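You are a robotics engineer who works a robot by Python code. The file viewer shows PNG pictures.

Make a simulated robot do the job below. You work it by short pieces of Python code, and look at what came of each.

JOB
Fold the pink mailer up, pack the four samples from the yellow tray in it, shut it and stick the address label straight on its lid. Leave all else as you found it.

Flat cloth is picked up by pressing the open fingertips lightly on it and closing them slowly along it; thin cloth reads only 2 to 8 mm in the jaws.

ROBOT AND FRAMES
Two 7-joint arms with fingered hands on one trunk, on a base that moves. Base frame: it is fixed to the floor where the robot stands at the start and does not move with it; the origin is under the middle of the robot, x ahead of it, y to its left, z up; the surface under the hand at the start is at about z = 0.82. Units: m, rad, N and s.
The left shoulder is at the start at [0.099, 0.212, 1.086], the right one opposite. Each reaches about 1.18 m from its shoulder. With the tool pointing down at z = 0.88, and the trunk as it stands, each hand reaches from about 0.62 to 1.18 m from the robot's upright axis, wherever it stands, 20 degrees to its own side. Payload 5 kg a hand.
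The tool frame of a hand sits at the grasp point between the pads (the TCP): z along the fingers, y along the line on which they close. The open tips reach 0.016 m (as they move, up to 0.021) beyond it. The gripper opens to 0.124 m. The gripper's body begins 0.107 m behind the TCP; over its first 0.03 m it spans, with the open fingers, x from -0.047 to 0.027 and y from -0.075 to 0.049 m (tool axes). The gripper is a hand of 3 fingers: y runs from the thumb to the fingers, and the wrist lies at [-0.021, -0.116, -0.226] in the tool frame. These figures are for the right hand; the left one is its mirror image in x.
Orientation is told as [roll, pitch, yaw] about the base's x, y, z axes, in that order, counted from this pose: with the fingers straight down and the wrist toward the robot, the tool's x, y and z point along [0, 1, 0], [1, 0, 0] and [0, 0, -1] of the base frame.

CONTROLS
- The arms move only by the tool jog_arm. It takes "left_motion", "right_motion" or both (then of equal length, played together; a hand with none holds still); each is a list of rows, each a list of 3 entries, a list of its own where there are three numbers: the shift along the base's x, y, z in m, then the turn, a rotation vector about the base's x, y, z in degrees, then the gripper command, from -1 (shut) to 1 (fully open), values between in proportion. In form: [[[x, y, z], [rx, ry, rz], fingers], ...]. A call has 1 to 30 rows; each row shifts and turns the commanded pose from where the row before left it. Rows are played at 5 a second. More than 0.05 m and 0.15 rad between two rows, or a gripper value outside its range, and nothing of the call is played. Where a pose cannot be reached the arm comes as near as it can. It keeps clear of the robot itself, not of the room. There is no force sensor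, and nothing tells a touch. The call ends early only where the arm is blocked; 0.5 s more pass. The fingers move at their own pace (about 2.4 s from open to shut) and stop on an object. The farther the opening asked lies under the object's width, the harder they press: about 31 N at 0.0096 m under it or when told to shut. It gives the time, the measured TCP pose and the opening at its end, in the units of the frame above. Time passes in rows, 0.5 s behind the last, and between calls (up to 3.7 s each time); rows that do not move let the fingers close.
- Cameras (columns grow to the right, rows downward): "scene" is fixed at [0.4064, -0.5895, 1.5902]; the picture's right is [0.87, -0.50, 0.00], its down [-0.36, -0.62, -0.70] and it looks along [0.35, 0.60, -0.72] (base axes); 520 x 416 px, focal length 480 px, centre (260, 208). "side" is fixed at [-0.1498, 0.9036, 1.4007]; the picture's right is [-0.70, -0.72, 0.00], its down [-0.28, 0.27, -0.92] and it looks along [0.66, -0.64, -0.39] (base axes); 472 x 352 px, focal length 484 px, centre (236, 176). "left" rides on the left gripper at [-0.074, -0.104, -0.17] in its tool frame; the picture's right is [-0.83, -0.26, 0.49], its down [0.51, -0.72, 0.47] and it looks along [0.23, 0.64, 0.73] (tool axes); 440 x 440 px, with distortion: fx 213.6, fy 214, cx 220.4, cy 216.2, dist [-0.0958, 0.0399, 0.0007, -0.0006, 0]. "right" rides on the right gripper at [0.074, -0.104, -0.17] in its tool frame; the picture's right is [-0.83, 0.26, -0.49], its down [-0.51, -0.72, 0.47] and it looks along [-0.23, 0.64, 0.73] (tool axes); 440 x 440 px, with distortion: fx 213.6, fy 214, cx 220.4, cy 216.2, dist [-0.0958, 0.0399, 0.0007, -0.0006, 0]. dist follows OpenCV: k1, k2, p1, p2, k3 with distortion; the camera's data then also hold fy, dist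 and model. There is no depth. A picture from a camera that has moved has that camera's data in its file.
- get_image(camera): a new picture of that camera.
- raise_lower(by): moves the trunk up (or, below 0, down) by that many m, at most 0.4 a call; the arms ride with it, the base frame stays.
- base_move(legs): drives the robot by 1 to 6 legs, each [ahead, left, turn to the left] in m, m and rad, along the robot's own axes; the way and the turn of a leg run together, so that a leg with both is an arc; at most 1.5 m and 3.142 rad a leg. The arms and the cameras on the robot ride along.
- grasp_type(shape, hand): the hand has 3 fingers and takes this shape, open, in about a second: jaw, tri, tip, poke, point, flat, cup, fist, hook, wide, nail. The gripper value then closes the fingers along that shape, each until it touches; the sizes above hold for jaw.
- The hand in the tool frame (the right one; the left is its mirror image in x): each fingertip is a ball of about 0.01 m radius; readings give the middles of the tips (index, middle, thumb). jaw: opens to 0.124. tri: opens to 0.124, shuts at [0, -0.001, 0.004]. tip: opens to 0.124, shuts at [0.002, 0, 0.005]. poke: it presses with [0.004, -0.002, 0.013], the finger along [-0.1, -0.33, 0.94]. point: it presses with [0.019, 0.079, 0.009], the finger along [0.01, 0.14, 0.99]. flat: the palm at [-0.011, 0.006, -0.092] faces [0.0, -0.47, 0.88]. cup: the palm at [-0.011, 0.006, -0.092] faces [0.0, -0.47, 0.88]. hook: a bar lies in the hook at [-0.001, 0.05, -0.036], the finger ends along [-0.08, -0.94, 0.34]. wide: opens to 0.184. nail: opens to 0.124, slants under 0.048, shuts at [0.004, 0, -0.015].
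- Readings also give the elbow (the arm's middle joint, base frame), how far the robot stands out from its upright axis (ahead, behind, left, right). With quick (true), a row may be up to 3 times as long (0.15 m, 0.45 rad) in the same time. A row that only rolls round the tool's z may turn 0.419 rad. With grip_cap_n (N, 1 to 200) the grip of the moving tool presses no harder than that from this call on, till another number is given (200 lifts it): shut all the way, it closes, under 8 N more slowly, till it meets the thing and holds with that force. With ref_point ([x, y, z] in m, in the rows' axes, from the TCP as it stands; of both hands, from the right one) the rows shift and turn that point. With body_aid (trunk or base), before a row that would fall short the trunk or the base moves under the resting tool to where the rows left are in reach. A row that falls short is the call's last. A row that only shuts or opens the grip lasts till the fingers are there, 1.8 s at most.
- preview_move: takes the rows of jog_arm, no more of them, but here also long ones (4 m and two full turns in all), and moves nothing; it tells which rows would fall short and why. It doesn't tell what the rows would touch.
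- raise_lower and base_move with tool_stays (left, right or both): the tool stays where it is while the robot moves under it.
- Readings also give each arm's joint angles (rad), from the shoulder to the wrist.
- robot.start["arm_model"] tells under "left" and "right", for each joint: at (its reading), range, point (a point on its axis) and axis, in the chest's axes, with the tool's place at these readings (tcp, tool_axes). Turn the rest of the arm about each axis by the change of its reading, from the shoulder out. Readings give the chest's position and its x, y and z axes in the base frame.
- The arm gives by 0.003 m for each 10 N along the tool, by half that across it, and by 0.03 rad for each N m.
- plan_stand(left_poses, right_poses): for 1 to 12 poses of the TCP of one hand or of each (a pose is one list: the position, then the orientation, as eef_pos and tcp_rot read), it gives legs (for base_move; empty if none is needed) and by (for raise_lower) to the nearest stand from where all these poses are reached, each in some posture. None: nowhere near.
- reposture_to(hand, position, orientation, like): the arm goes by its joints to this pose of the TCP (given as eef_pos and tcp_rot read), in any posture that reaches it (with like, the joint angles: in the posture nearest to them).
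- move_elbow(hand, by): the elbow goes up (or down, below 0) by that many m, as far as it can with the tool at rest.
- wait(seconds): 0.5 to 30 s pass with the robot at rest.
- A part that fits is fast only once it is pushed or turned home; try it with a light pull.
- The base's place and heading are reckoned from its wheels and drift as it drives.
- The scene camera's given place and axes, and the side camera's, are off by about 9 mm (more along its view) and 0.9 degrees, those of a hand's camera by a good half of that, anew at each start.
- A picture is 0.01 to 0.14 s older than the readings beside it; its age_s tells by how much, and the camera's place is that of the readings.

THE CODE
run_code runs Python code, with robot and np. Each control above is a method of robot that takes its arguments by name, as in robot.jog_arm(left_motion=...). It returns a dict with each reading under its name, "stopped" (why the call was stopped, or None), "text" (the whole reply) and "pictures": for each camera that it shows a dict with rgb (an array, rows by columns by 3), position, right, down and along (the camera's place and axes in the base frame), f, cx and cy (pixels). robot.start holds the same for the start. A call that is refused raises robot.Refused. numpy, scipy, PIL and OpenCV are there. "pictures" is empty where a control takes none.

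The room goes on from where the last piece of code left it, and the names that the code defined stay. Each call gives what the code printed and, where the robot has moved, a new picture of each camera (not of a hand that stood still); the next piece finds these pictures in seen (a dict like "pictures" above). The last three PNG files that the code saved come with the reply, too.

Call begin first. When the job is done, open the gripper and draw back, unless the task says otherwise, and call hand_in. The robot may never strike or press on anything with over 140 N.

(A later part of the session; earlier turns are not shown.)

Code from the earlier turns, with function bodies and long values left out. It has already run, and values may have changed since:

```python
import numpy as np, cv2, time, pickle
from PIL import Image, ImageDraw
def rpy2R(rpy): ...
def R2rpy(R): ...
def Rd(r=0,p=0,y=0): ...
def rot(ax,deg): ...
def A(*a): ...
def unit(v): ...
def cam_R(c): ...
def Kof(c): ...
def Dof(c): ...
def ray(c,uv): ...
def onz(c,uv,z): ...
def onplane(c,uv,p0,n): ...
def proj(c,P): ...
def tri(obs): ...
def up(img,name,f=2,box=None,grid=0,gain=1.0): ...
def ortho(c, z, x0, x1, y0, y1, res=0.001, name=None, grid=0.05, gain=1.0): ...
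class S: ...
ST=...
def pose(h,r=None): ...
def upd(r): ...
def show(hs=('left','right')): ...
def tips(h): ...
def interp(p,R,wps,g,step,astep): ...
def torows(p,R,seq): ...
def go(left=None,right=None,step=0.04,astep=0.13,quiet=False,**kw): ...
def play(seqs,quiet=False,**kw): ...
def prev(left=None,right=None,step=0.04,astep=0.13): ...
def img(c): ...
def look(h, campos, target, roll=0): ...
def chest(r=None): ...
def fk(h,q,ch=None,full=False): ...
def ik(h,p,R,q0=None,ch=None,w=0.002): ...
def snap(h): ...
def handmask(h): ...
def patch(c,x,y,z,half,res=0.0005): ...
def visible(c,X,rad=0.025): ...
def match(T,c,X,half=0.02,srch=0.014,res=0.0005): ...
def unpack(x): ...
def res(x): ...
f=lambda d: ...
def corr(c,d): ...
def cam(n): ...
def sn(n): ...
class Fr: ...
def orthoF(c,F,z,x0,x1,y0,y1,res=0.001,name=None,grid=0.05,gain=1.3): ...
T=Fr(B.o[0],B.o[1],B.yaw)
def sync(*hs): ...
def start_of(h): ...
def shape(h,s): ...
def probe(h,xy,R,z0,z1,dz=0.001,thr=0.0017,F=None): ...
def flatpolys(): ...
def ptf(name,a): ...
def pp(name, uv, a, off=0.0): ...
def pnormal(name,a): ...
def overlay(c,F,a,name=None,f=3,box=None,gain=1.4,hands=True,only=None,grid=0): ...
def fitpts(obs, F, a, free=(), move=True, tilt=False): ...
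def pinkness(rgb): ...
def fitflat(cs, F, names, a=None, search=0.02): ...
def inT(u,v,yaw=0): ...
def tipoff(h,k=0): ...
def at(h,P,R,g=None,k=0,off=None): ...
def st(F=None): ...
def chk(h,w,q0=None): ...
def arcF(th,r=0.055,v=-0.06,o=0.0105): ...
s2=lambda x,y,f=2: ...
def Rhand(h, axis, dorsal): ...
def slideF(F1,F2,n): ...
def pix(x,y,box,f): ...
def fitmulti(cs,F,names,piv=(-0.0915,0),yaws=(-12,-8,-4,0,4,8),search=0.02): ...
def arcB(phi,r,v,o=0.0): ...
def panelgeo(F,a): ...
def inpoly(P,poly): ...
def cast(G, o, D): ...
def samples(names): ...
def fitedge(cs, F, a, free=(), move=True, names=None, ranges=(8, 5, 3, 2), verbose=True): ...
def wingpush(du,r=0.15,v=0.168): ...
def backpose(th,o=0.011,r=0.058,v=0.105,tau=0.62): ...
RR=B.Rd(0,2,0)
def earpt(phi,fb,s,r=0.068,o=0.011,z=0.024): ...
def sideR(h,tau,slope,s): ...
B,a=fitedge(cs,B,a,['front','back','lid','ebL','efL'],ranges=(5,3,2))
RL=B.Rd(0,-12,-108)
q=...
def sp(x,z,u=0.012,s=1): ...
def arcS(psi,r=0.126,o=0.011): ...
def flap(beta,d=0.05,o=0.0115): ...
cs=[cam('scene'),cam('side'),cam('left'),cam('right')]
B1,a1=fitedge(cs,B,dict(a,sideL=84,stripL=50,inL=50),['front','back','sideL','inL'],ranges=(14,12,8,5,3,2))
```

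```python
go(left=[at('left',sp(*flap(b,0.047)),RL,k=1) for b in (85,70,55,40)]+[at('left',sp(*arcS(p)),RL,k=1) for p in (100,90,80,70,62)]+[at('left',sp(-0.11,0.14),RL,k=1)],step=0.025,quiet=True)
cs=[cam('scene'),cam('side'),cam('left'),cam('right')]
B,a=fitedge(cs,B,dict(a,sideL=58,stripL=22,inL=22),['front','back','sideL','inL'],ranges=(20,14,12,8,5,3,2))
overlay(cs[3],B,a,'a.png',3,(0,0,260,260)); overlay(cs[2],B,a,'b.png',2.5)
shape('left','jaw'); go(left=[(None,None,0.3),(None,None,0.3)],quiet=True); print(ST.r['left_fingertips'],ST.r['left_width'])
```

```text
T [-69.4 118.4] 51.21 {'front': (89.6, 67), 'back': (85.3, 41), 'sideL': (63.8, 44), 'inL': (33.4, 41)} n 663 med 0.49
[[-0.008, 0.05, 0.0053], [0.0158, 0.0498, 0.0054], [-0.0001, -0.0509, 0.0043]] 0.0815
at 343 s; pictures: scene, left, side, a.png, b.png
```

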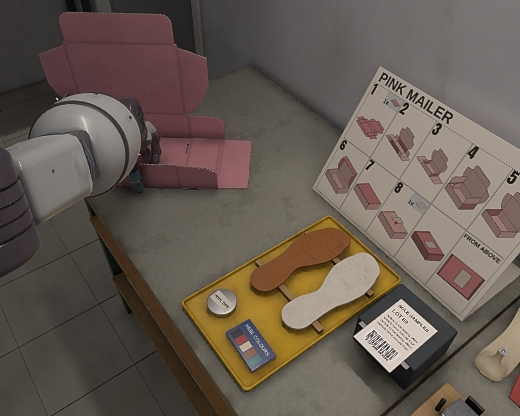

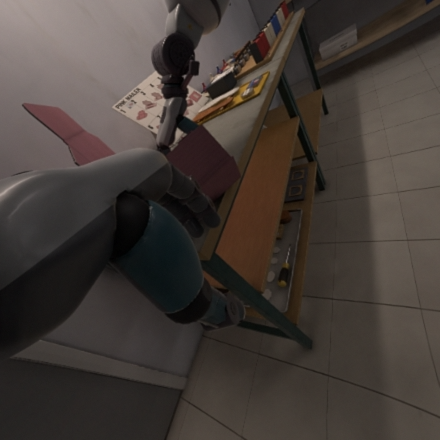

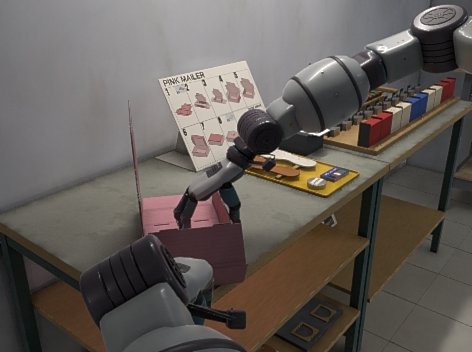

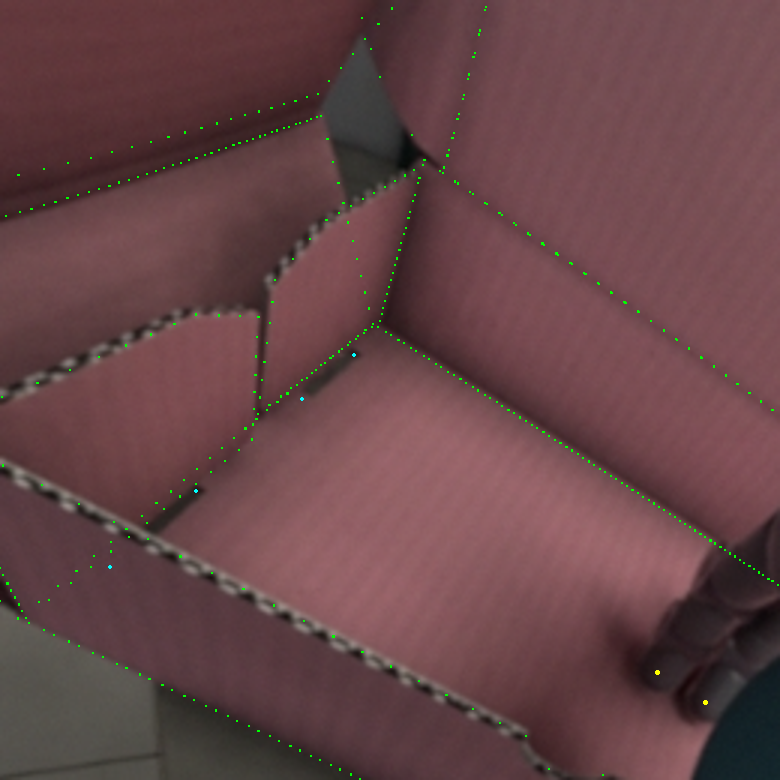

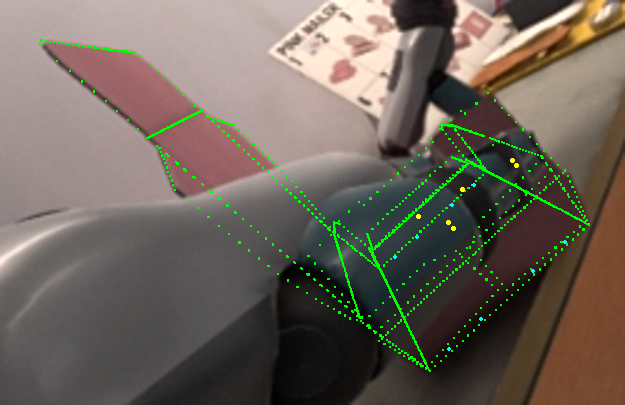

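```python
def pinchpose(h,s,Pt,Pf,u=0.0,yawoff=0,F=None):
    F=F or B; Pt=np.array(Pt);Pf=np.array(Pf); d=Pf-Pt; L=np.linalg.norm(d); el=np.degrees(np.arctan2(d[1],d[0]))
    R=F.Rd(0,-el,-90*s+yawoff); m=(Pt+Pf)/2
    return (F.w(u,s*(0.1345-m[0]),m[1])-R@A(0,0,0.0048),R,float(np.clip((L/2-0.041)/0.031,-1,1)))
def thumbpt(al,r=0.045,o=0.013):
    t=np.radians(al); return A(-r*np.cos(t)-o*np.sin(t),0.0015+r*np.sin(t)-o*np.cos(t))
def opened(Pt,el,L=0.1435): return Pt,Pt+L*A(np.cos(np.radians(el)),np.sin(np.radians(el)))
PLAN=[opened(thumbpt(64,o=0.06),55),opened(thumbpt(64,o=0.025),55),opened(thumbpt(75),56),opened(thumbpt(89),57)]
PLAN+=[(thumbpt(89,0.045-0.010*max(0,b-90)/90),A(*flap(b,0.048))) for b in range(55,176,10)]
q=None
for Pt,Pf in PLAN[::2]:
    w=pinchpose('left',1,Pt,Pf); print((Pt*1e3).round(),(Pf*1e3).round(),round(w[2],2),end=' '); q=chk('left',w,q)
show(['left'])
prev(left=[pinchpose('left',1,*p) for p in PLAN])
```

```text
[-74.  16.] [  9. 133.] 0.99 left e 0.0000 [ 0.47  0.51 -0.01  2.02  1.52 -0.53 -0.89] elbow [-0.8   0.48 -0.01] wrist [-0.38  0.4   0.11]
[-24.  42.] [ 56. 161.] 0.99 left e 0.0000 [ 0.59  0.46 -0.07  1.98  1.39 -0.54 -0.78] elbow [-0.75  0.46 -0.02] wrist [-0.35  0.37  0.13]
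[-14.  46.] [ 36. 119.] 0.1 left e 0.0000 [ 0.56  0.46 -0.07  1.97  1.44 -0.54 -0.84] elbow [-0.76  0.46 -0.02] wrist [-0.35  0.37  0.12]
[-14.  46.] [ 48. 105.] 0.05 left e 0.0000 [ 0.64  0.46 -0.08  2.    1.11 -0.75 -0.51] elbow [-0.73  0.46 -0.02] wrist [-0.34  0.36  0.16]
[-14.  46.] [54. 88.] -0.03 left e 0.0000 [ 0.73  0.47 -0.13  2.    0.95 -0.96 -0.33] elbow [-0.69  0.46 -0.  ] wrist [-0.32  0.34  0.2 ]
[-14.  43.] [54. 70.] -0.15 left e 0.0000 [ 0.83  0.49 -0.2   1.97  0.87 -1.15 -0.22] elbow [-0.65  0.47  0.01] wrist [-0.29  0.33  0.23]
[-14.  41.] [49. 53.] -0.3 left e 0.0000 [ 0.93  0.5  -0.28  1.93  0.83 -1.33 -0.15] elbow [-0.62  0.47  0.03] wrist [-0.27  0.31  0.25]
[-14.  39.] [38. 39.] -0.5 left e 0.0000 [ 1.02  0.49 -0.36  1.87  0.81 -1.51 -0.11] elbow [-0.58  0.47  0.05] wrist [-0.24  0.28  0.27]
[-14.  37.] [23. 29.] -0.73 left e 0.0000 [ 1.12  0.48 -0.44  1.79  0.79 -1.68 -0.08] elbow [-0.55  0.46  0.07] wrist [-0.21  0.26  0.28]
left [0.2851 0.5617 0.9107] [  0.2 -11.8 -50.6] w 0.0815 jaw q [ 0.43  1.1   0.09  2.11  1.62 -1.09 -0.6 ] elb [-0.22  0.81  1.01]
t 342.7 stopped None chest [-0.1888, 0.1694, 1.2344] base [-0.2406, 0.1599, 0.112]
every row is in reach
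left fingertips at the last pose, as now bent (base frame): [[0.504, 0.373, 0.844], [0.516, 0.393, 0.844], [0.425, 0.433, 0.865]]
at 343 s; pictures: scene, side
```

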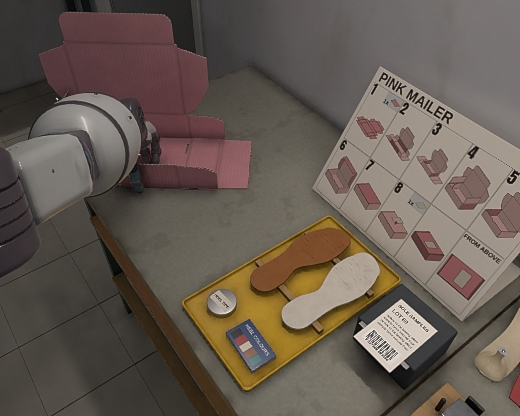

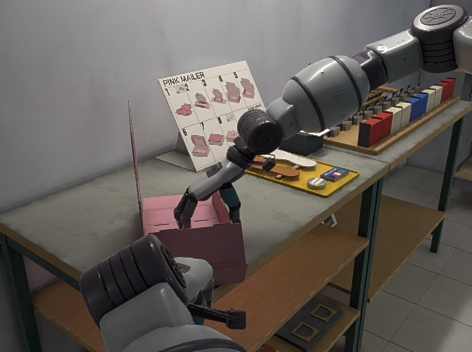

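```python
w1=pinchpose('left',1,*PLAN[1]); w0=(w1[0]-w1[1]@A(0,0,0.09),w1[1],1.0)
go(left=[(None,None,1),(None,None,1)],quiet=True)
go(left=[w0],quiet=True); show(['left'])
go(left=[w1]+[pinchpose('left',1,*p) for p in PLAN[2:4]],step=0.012,quiet=True); st(B)
cA=cam('right')
w=pinchpose('left',1,*PLAN[4])
go(left=[(ST.cmd['left'][0]+(w[0]-ST.cmd['left'][0])*k/6,w[1],1+(w[2]-1)*k/6) for k in range(1,7)],quiet=True); st(B)
cB=cam('right')
go(left=[pinchpose('left',1,*p) for p in PLAN[5:12]],step=0.006,astep=0.06,quiet=True); st(B); show(['left'])
cs=[cam('scene'),cam('side'),cam('left'),cam('right')]
Image.fromarray(np.hstack([up(c,None,1.8,(0,0,240,260),gain=1.6) for c in (cA,cB,cs[3])])).save('a.png')
```

```text
left [0.3957 0.4502 0.9657] [  0.1 -54.7 -32.4] w 0.1156 jaw q [ 0.43  0.6   0.08  2.15  1.46 -0.56 -0.69] elb [-0.21  0.65  0.83]
t 350.4 stopped None chest [-0.1886, 0.1691, 1.2355] base [-0.2406, 0.1598, 0.112]
left jaw tips [[-9.1, 70.4, 163.8], [14.5, 67.6, 165.0], [0.2, 151.6, 44.8]] dev [ 0.  -1.  -1.6]
right jaw tips [[-8.2, -39.8, 13.4], [-9.2, -64.4, 13.2], [-107.6, -45.5, 16.9]] dev [ 3.1 -2.4  9.2]
left jaw tips [[-5.6, 84.2, 135.7], [16.4, 83.0, 139.8], [2.6, 156.6, 34.0]] dev [ 2.  -1.   0.5]
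right jaw tips [[-9.3, -39.2, 11.9], [-10.7, -63.7, 13.0], [-108.7, -44.9, 15.4]] dev [ 2.  -1.8  7.7]
left jaw tips [[-7.2, 86.4, 58.8], [15.7, 79.4, 61.9], [0.9, 151.3, 42.6]] dev [ 1.1  0.6 -2.1]
right jaw tips [[-10.7, -41.8, 10.5], [-9.8, -64.3, 11.5], [-107.8, -45.4, 14.0]] dev [ 3.  -2.4  6.3]
left [0.4769 0.4001 0.8753] [ -0.1 -15.5 -32.1] w 0.056 jaw q [ 0.9   0.56 -0.3   1.95  0.87 -1.2  -0.14] elb [-0.03  0.64  0.86]
t 358.6 stopped None chest [-0.1879, 0.1686, 1.2354] base [-0.2406, 0.1599, 0.112]
at 359 s; pictures: scene, left, side, a.png
```

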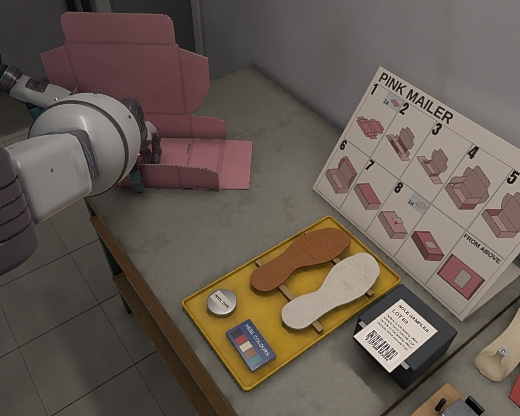

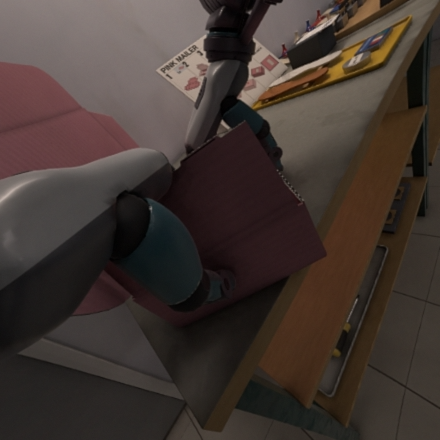

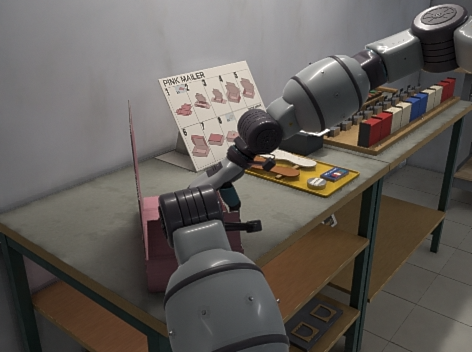

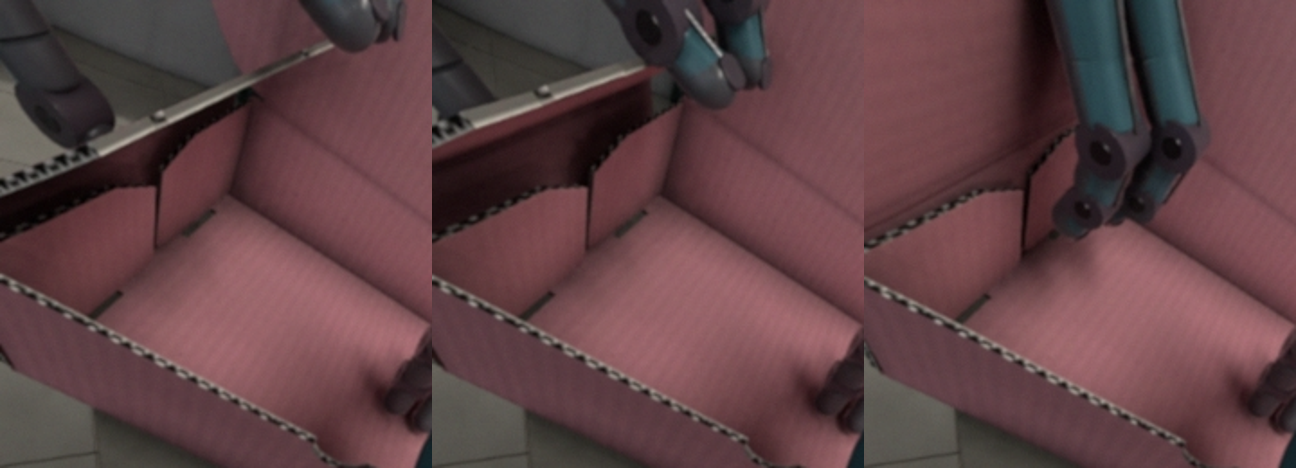

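```python
overlay(cs[2],B,dict(a,sideL=85,stripL=10,inL=10),'b.png',2)
ws=[pinchpose('left',1,*p) for p in PLAN[10:3:-1]]
go(left=[(w[0],w[1],max(w[2],0.0)+0.1*i) for i,w in enumerate(ws)],step=0.008,astep=0.08,quiet=True); print(ST.r['left_width']); st(B)
go(left=[(None,None,1)]*2,quiet=True); print(ST.r['left_width'])
go(left=[pinchpose('left',1,*p) for p in PLAN[3:0:-1]]+[w0],step=0.015,quiet=True); st(B)
cs=[cam('scene'),cam('side'),cam('left'),cam('right')]
B,a=fitedge(cs,B,dict(a,sideL=62,stripL=20,inL=20),['front','back','sideL','inL'],ranges=(20,14,12,8,5,3,2))
overlay(cs[3],B,a,'a.png',3,(0,0,260,260)); overlay(cs[2],B,a,'c.png',2.5)
```

```text
0.107
left jaw tips [[-7.7, 86.8, 134.3], [16.9, 87.3, 134.9], [2.4, 159.2, 31.8]] dev [ 1.5 -1.1  1. ]
right jaw tips [[-11.2, -42.0, 10.5], [-9.5, -65.0, 10.7], [-108.2, -45.5, 14.0]] dev [ 2.5 -2.6  6.3]
0.117
left jaw tips [[-7.8, 169.3, 197.4], [16.9, 166.1, 198.9], [2.0, 252.7, 82.2]] dev [ 1.7 -0.5 -1.3]
right jaw tips [[-9.1, -40.5, 10.7], [-10.1, -65.1, 11.5], [-107.9, -45.2, 14.2]] dev [ 2.9 -2.2  6.5]
T [-67.1 116.1] 51.07 {'front': (89.5, 72), 'back': (85.3, 53), 'sideL': (59.1, 46), 'inL': (16.9, 45)} n 628 med 0.5
at 371 s; pictures: scene, left, side, b.png, a.png, c.png
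```

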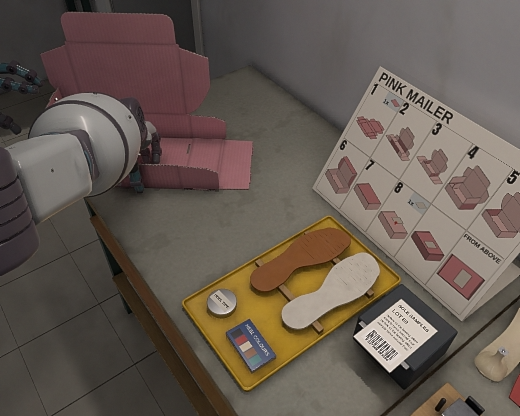

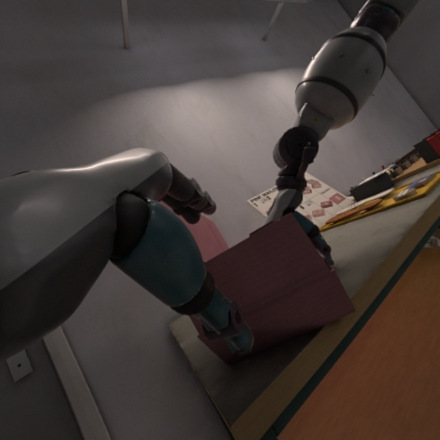

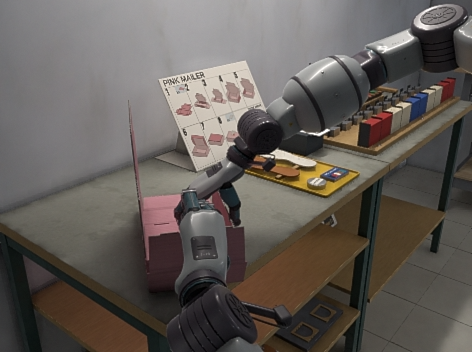

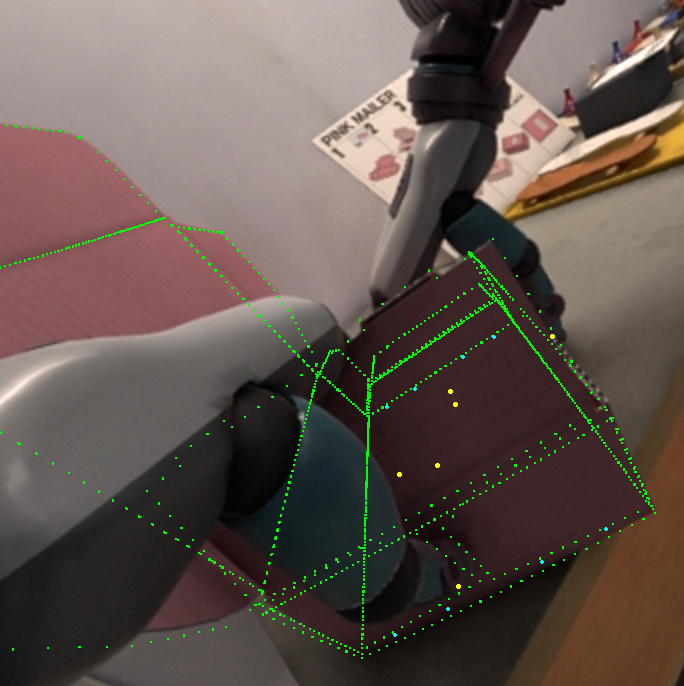

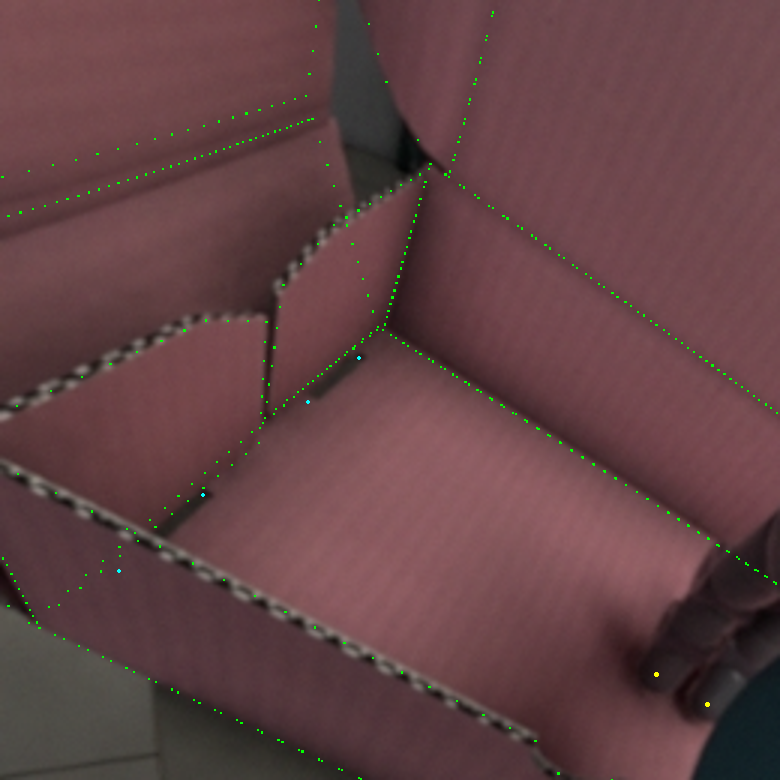

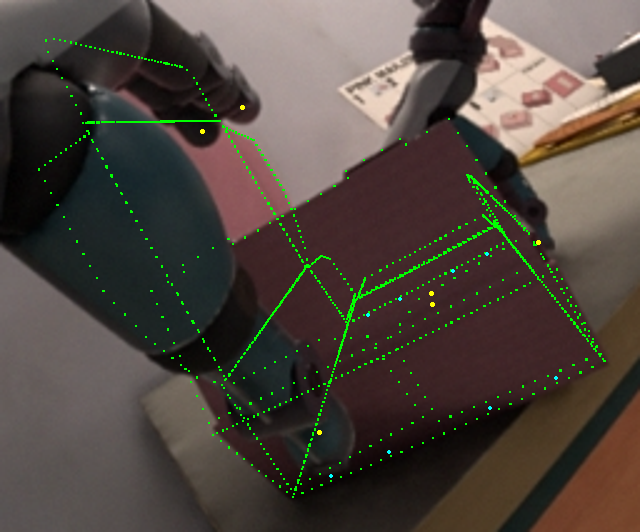

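```python
def fromfinger(Pf,el,L): Pf=np.array(Pf); return Pf-L*A(np.cos(np.radians(el)),np.sin(np.radians(el))),Pf
def xz(h,s,F=None):
    P_=(F or B).l(tips(h)); return (np.c_[0.1345-s*P_[:,1],P_[:,2]]*1e3).round().tolist()
L=0.083
w=pinchpose('left',1,*fromfinger((-0.075,0.135),50,L))
go(left=[(w[0]+B.R@A(0,0.02,0.02),w[1],w[2])],quiet=True); go(left=[(None,None,w[2])]*2,quiet=True); print(ST.r['left_width'],xz('left',1))
P1=[fromfinger(arcS(p,0.119,0.012),50,L) for p in range(66,105,7)]
P1+=[fromfinger(flap(b,d,0.0125),el,L) for b,d,el in ((45,0.046,50),(58,0.046,47),(70,0.047,43),(80,0.049,39),(90,0.051,34),(100,0.054,28),(108,0.057,24))]
for Pt,Pf in P1: print((Pt*1e3).round(),(Pf*1e3).round(),end=' | ')
go(left=[pinchpose('left',1,*p) for p in P1],step=0.01,astep=0.08,quiet=True); print(xz('left',1)); st(B)
cs=[cam('scene'),cam('side'),cam('left'),cam('right')]
B1,a1=fitedge(cs,B,dict(a,sideL=88,stripL=54,inL=54),['front','back','sideL','inL'],ranges=(12,8,5,3,2))
overlay(cs[3],B1,a1,'a.png',3,(0,0,260,260)); overlay(cs[2],B1,a1,'b.png',2.5)
```

```text
0.0628 [[-94.0, 154.0], [-94.0, 154.0], [-148.0, 92.0]]
[-113.   42.] [-59. 105.] | [-100.   48.] [-46. 112.] | [-86.  53.] [-32. 117.] | [-72.  56.] [-18. 120.] | [-57.  57.] [ -4. 121.] | [-42.  57.] [ 11. 121.] | [-27.  60.] [ 26. 124.] | [-21.  56.] [ 36. 117.] | [-17.  53.] [ 44. 110.] | [-14.  50.] [ 51. 102.] | [-13.  47.] [56. 93.] | [-13.  44.] [61. 83.] | [-12.  41.] [64. 74.] | [[63.0, 74.0], [65.0, 74.0], [-12.0, 41.0]]
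left jaw tips [[-7.2, 71.6, 74.0], [16.3, 69.8, 74.5], [0.5, 146.8, 41.4]] dev [ 0.7 -0.4 -0.1]
right jaw tips [[-9.7, -35.3, 13.6], [-9.5, -59.7, 13.2], [-108.0, -41.0, 16.2]] dev [ 2.3 -0.9  8.6]
T [-68.1 117. ] 51.04 {'front': (89.5, 123), 'back': (85.3, 39), 'sideL': (89.9, 61), 'inL': (50.3, 17)} n 693 med 0.51
at 379 s; pictures: scene, left, side, a.png, b.png
```

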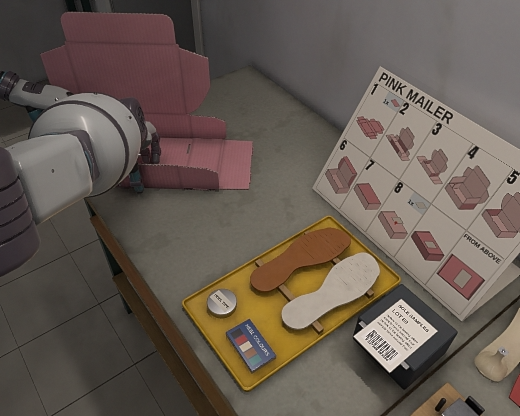

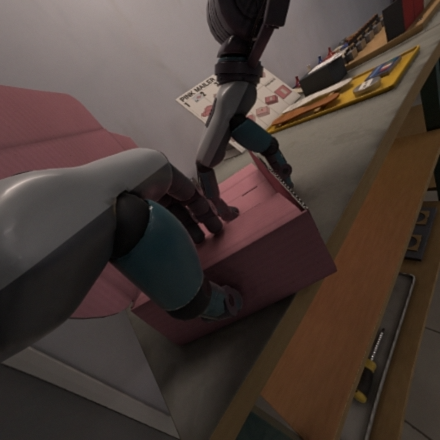

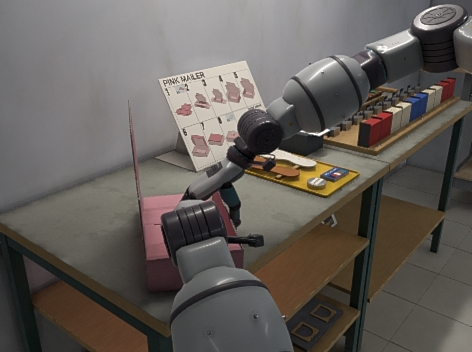

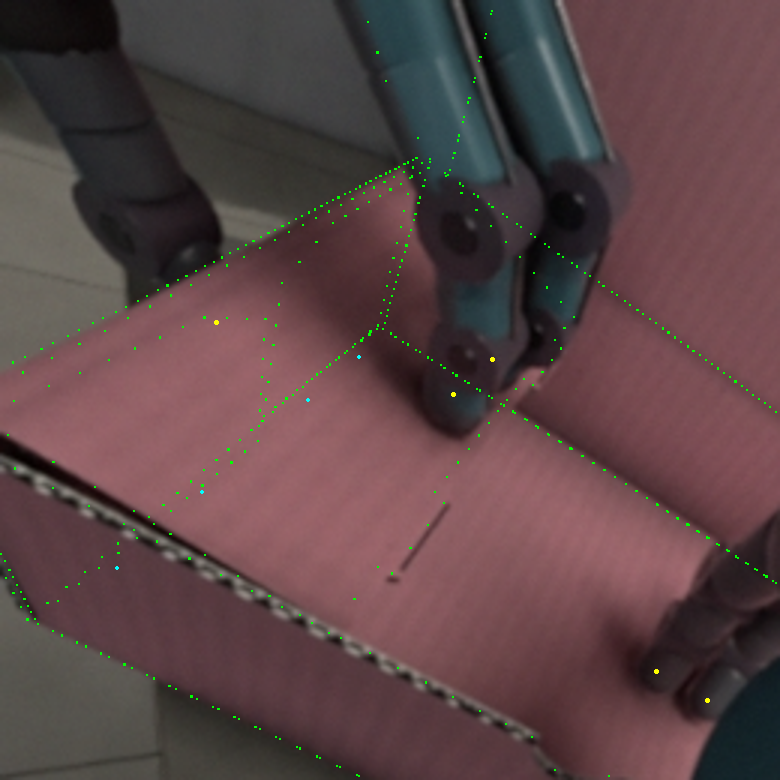

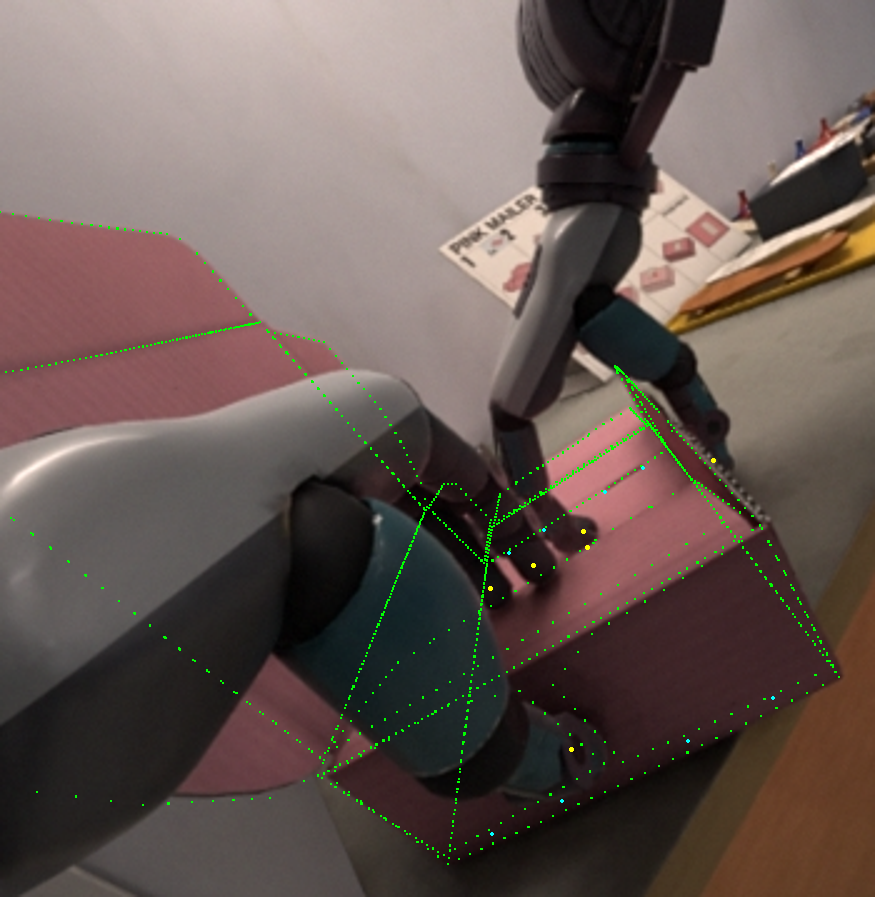

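```python
def rollsteps(h,s,steps,u=0.0):
    for b,d,zt in steps:
        Pt=A(-0.0122,zt); Pf=A(*flap(b,d,0.012)); w=pinchpose(h,s,Pt,Pf,u)
        go(**{h:[w,w]},step=0.006,astep=0.08,quiet=True); go(**{h:[w]},quiet=True)
        t=xz(h,s); print(b,(Pf*1e3).round(),(Pt*1e3).round(),round(w[2],2),'->',t,ST.r[h+'_width'],((pose(h)[0]-ST.cmd[h][0])@B.R*1e3).round(1))
        if np.linalg.norm(np.array(t[0])-Pf*1e3)>8 or np.linalg.norm(np.array(t[2])-Pt*1e3)>8: print('off plan'); return False
    return True
rollsteps('left',1,[(116,0.054,0.041),(124,0.052,0.040),(132,0.051,0.039),(140,0.050,0.038),(148,0.049,0.037),(156,0.049,0.036)])
cs=[cam('scene'),cam('side'),cam('left'),cam('right')]
overlay(cs[3],B1,dict(a1,stripL=78,inL=78),'a.png',3.5,(0,30,230,230)); up(cs[2],'b.png',3,(100,130,370,380),gain=1.7)
```

```text
116 [60. 67.] [-12.  41.] -0.09 -> [[58.0, 67.0], [59.0, 68.0], [-10.0, 43.0]] 0.0534 [ 0.7 -1.3  0.9]
124 [56. 60.] [-12.  40.] -0.18 -> [[56.0, 60.0], [56.0, 60.0], [-11.0, 42.0]] 0.0488 [ 0.9 -0.6  0.9]
132 [52. 54.] [-12.  39.] -0.26 -> [[49.0, 54.0], [51.0, 53.0], [-12.0, 41.0]] 0.0432 [ 0.8 -0.   0.4]
140 [48. 48.] [-12.  38.] -0.34 -> [[47.0, 48.0], [48.0, 49.0], [-11.0, 42.0]] 0.0408 [ 0.8 -0.6  0.9]
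148 [43. 43.] [-12.  37.] -0.43 -> [[43.0, 45.0], [44.0, 46.0], [-11.0, 41.0]] 0.0393 [ 0.7 -0.5  1.7]
156 [38. 38.] [-12.  36.] -0.52 -> [[39.0, 38.0], [39.0, 39.0], [-11.0, 39.0]] 0.031 [ 0.9 -0.8  1.1]
at 389 s; pictures: scene, left, side, a.png, b.png
```

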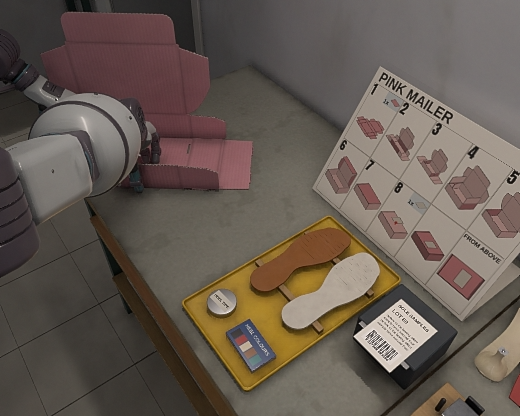

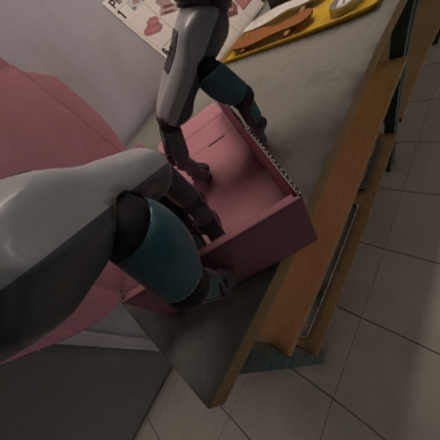

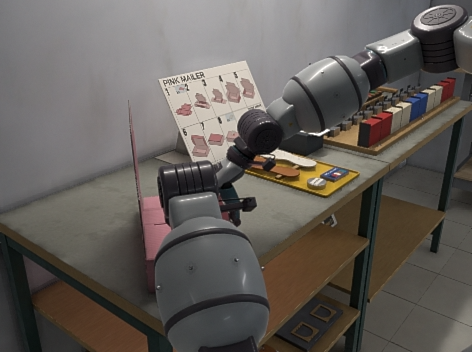

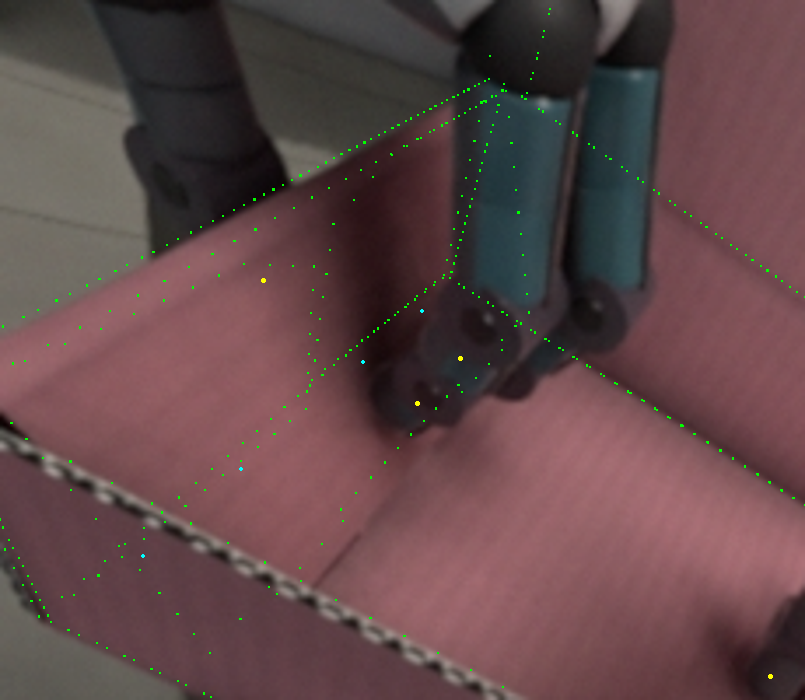

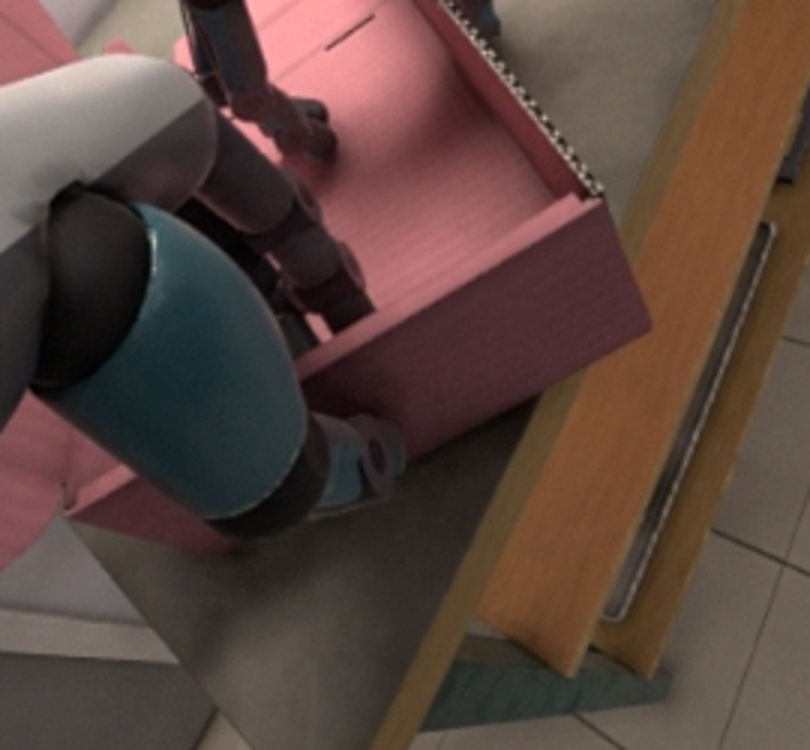

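```python
ok=rollsteps('left',1,[(163,0.050,0.033),(170,0.051,0.030),(177,0.052,0.027),(183,0.052,0.025)])
c3=cam('right')
up(c3,'a.png',4,(0,30,230,230),gain=1.9)
```

```text
163 [33. 33.] [-12.  33.] -0.59 -> [[34.0, 36.0], [34.0, 36.0], [-13.0, 37.0]] 0.0269 [ 2.2 -0.8  1.7]
170 [28. 28.] [-12.  30.] -0.68 -> [[29.0, 33.0], [29.0, 33.0], [-10.0, 34.0]] 0.0232 [ 0.3 -1.1  2.8]
177 [22. 25.] [-12.  27.] -0.77 -> [[27.0, 32.0], [28.0, 32.0], [-10.0, 34.0]] 0.0215 [ 1.2 -3.   6.5]
off plan
at 393 s; pictures: scene, left, side, a.png
```

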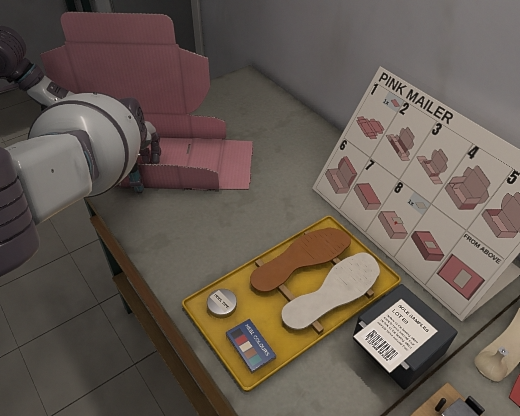

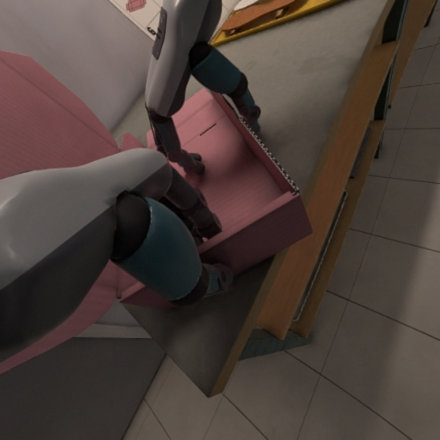

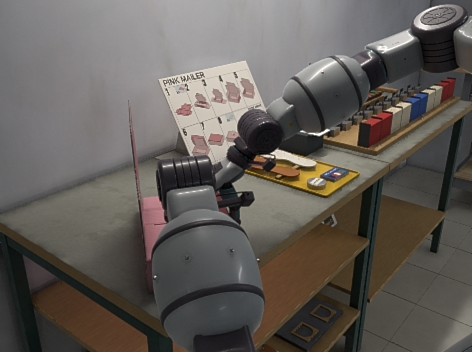

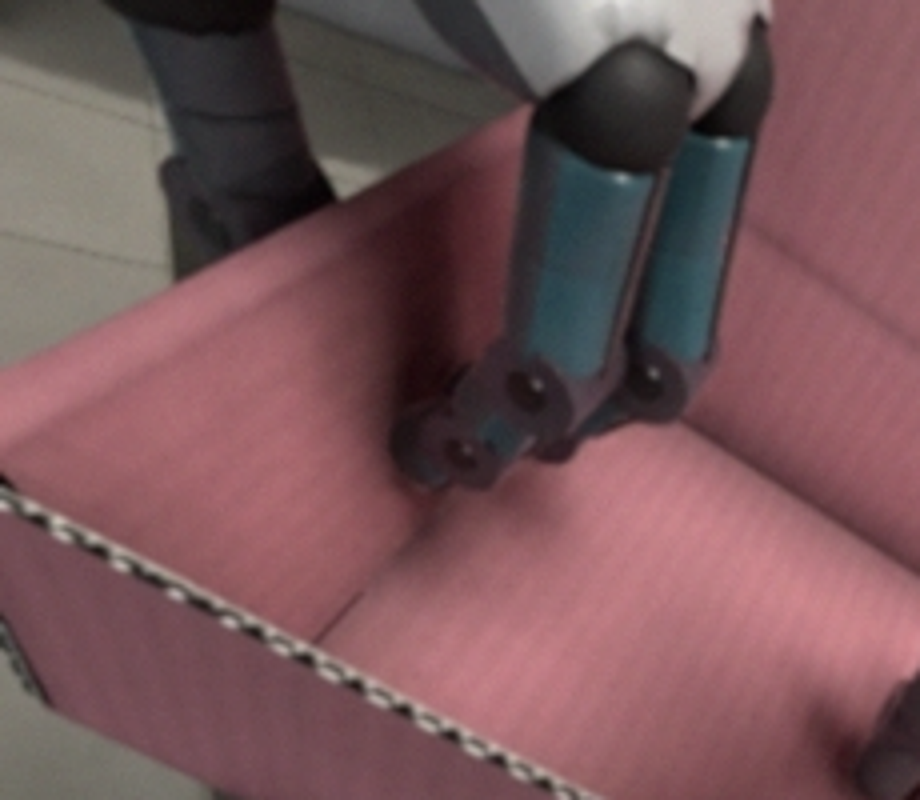

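```python
w=pinchpose('left',1,A(-0.012,0.036),A(0.026,0.036))
go(left=[(w[0],w[1],-0.77)],step=0.003,quiet=True); print(xz('left',1),ST.r['left_width'],((pose('left')[0]-ST.cmd['left'][0])@B.R*1e3).round(1))
for xf,g in ((0.022,-0.9),(0.018,-1),(0.018,-1)):
    w=pinchpose('left',1,A(-0.012,0.037),A(xf,0.037))
    go(left=[(w[0],w[1],g)]*2,step=0.003,quiet=True); print(xz('left',1),ST.r['left_width'],((pose('left')[0]-ST.cmd['left'][0])@B.R*1e3).round(1))
c3=cam('right')
up(c3,'a.png',4,(0,30,230,230),gain=1.9)
```

```text
[[26.0, 34.0], [27.0, 35.0], [-11.0, 37.0]] 0.0217 [ 1.8  0.1 -2.3]
[[20.0, 36.0], [22.0, 37.0], [-11.0, 39.0]] 0.0161 [ 1.1  0.3 -1. ]
[[14.0, 38.0], [16.0, 37.0], [-8.0, 39.0]] 0.0126 [ 1.1  0.2 -0.9]
[[15.0, 38.0], [16.0, 38.0], [-8.0, 40.0]] 0.012 [ 1.   0.  -0.6]
at 398 s; pictures: scene, left, side, a.png
```

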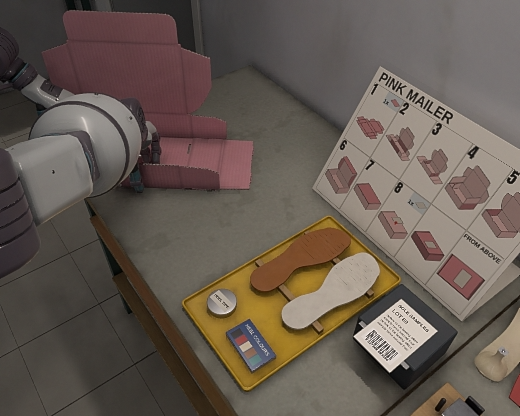

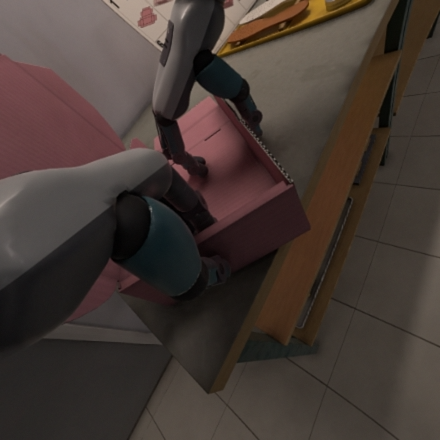

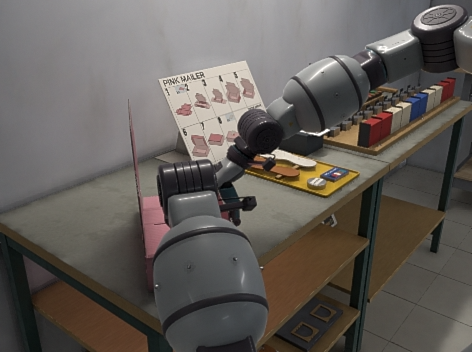

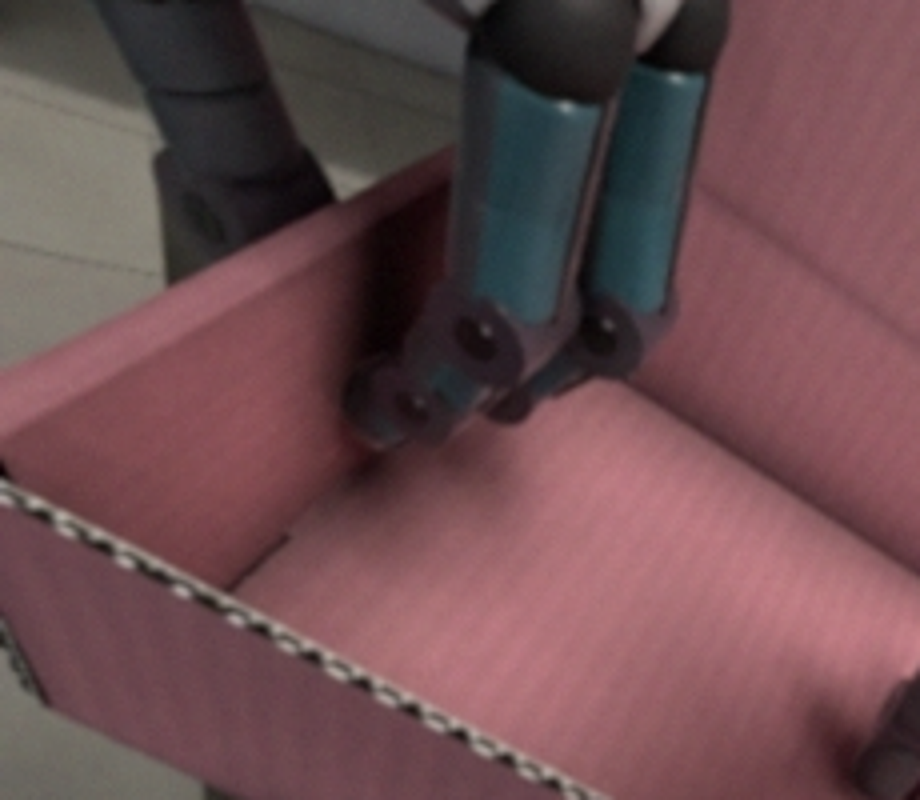

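```python
w=pinchpose('left',1,A(-0.012,0.037),A(0.019,0.037))
go(left=[(w[0],w[1],-0.5)]*2,quiet=True); print(xz('left',1),ST.r['left_width'])
upd(robot.wait(seconds=1.5))
c3=cam('right'); c4=cam('left')
up(c3,'a.png',4,(0,30,230,230),gain=1.9); up(c4,'b.png',3,(100,130,370,380),gain=1.7)
```

```text
[[29.0, 37.0], [29.0, 38.0], [-22.0, 40.0]] 0.0323
at 402 s; pictures: scene, left, side, a.png, b.png
```

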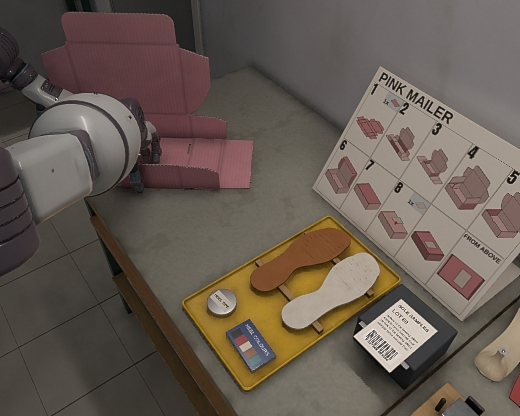

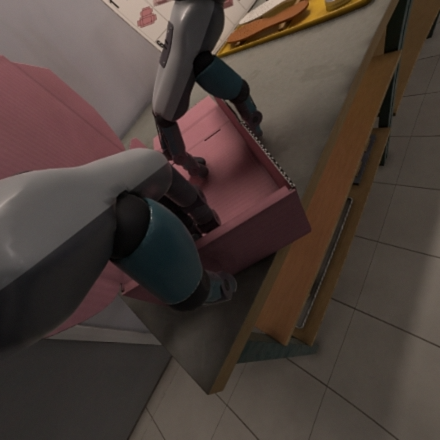

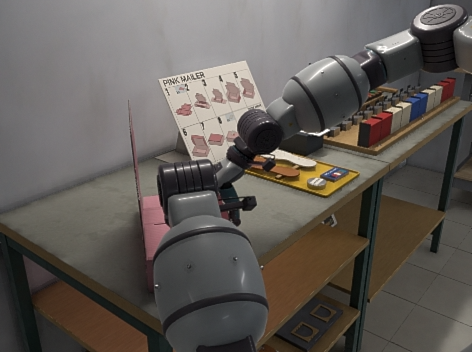

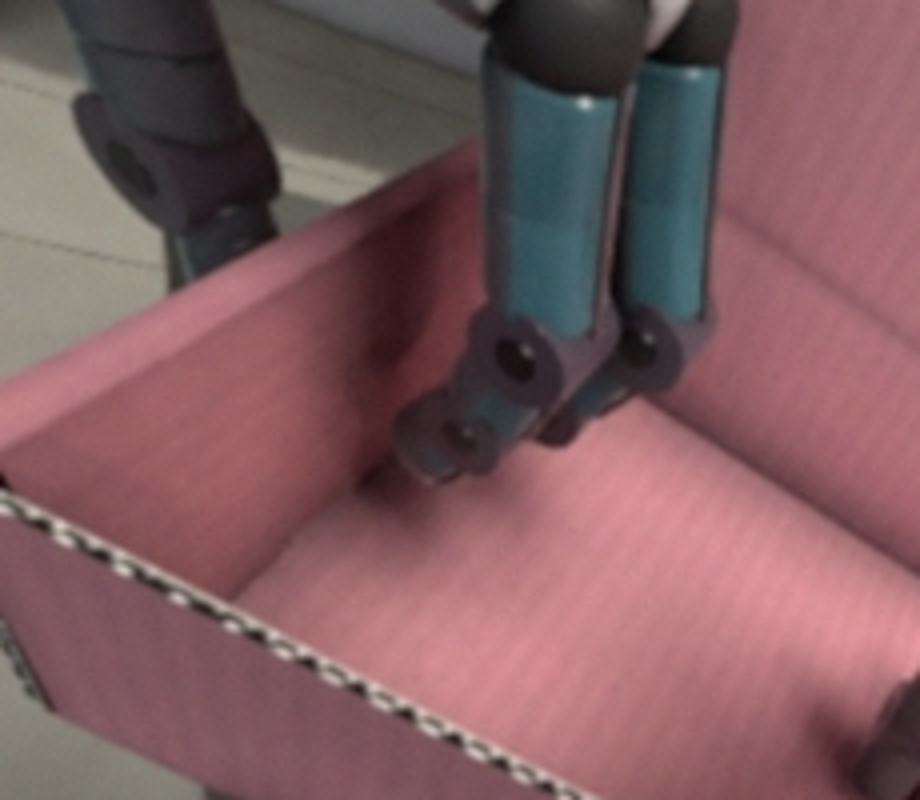

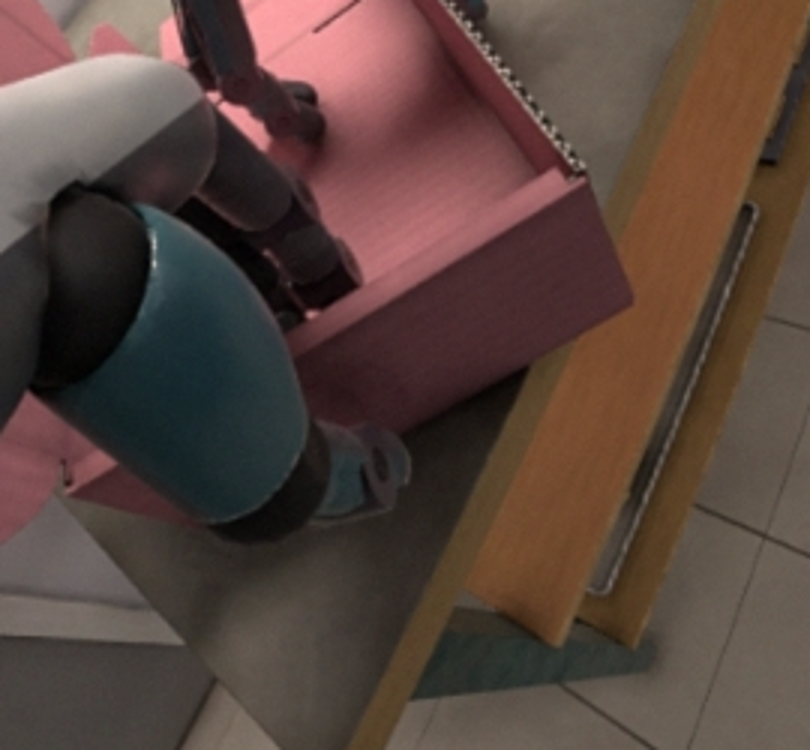

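```python
go(left=[(ST.cmd['left'][0]+A(0,0,0.09),None),(T.w(-0.25,0.42,0.2),T.Rd(0,-5,-40))],step=0.03,quiet=True)
a.update(sideL=90,stripL=90,inL=90,efL=90,ebL=90)
cs=[cam('scene'),cam('side'),cam('left'),cam('right')]
B,a=fitedge(cs,B,a,['front','back','lid','sideL'],ranges=(5,3,2))
overlay(cs[3],B,a,'a.png',3,(0,0,260,260))
go(right=[(B.w(-0.059,-0.045,0.04),RR),(B.w(-0.0925,-0.01,0.04),B.Rd())],step=0.015,quiet=True)
go(right=[(None,None,-0.3)]*2,quiet=True)
go(right=[(None,None,-1),(None,None,-1)],quiet=True,grip_cap_n=28); st(B); print(ST.r['right_width'])
B2=inT(-0.060,0.02,-50)
q=None
for F in slideF(B,B2,4): q=chk('right',(F.w(-0.0925,-0.01,0.04),F.Rd(0,0,-8)),q)
```

```text
T [-66.4 114.5] 51.11 {'front': (90.5, 136), 'back': (85.2, 54), 'lid': (3.5, 15), 'sideL': (87.4, 81)} n 863 med 0.49
left jaw tips [[115.1, 307.6, 196.9], [139.7, 306.7, 198.3], [124.5, 357.8, 195.3]] dev [ 1.7 -2.4 -0.1]
right jaw tips [[-83.6, -4.8, 36.5], [-82.7, -25.1, 35.4], [-101.0, -10.5, 37.7]] dev [1.1 0.2 0.6]
0.0
right e 0.0000 [ 2.17  0.55 -1.99  1.83 -2.25  0.91 -1.84] elbow [-0.41 -0.4   0.43] wrist [-0.25 -0.01  0.27]
right e 0.0000 [ 2.14  0.45 -1.95  1.85 -2.28  1.26 -1.39] elbow [-0.38 -0.35  0.42] wrist [-0.27  0.05  0.27]
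right e 0.0000 [ 2.11  0.31 -1.9   1.73 -2.17  1.54 -1.06] elbow [-0.36 -0.29  0.41] wrist [-0.26  0.12  0.27]
right e 0.0000 [ 2.06  0.19 -1.85  1.5  -2.02  1.75 -0.8 ] elbow [-0.35 -0.23  0.39] wrist [-0.21  0.17  0.27]
at 411 s; pictures: scene, right, left, side, a.png
```

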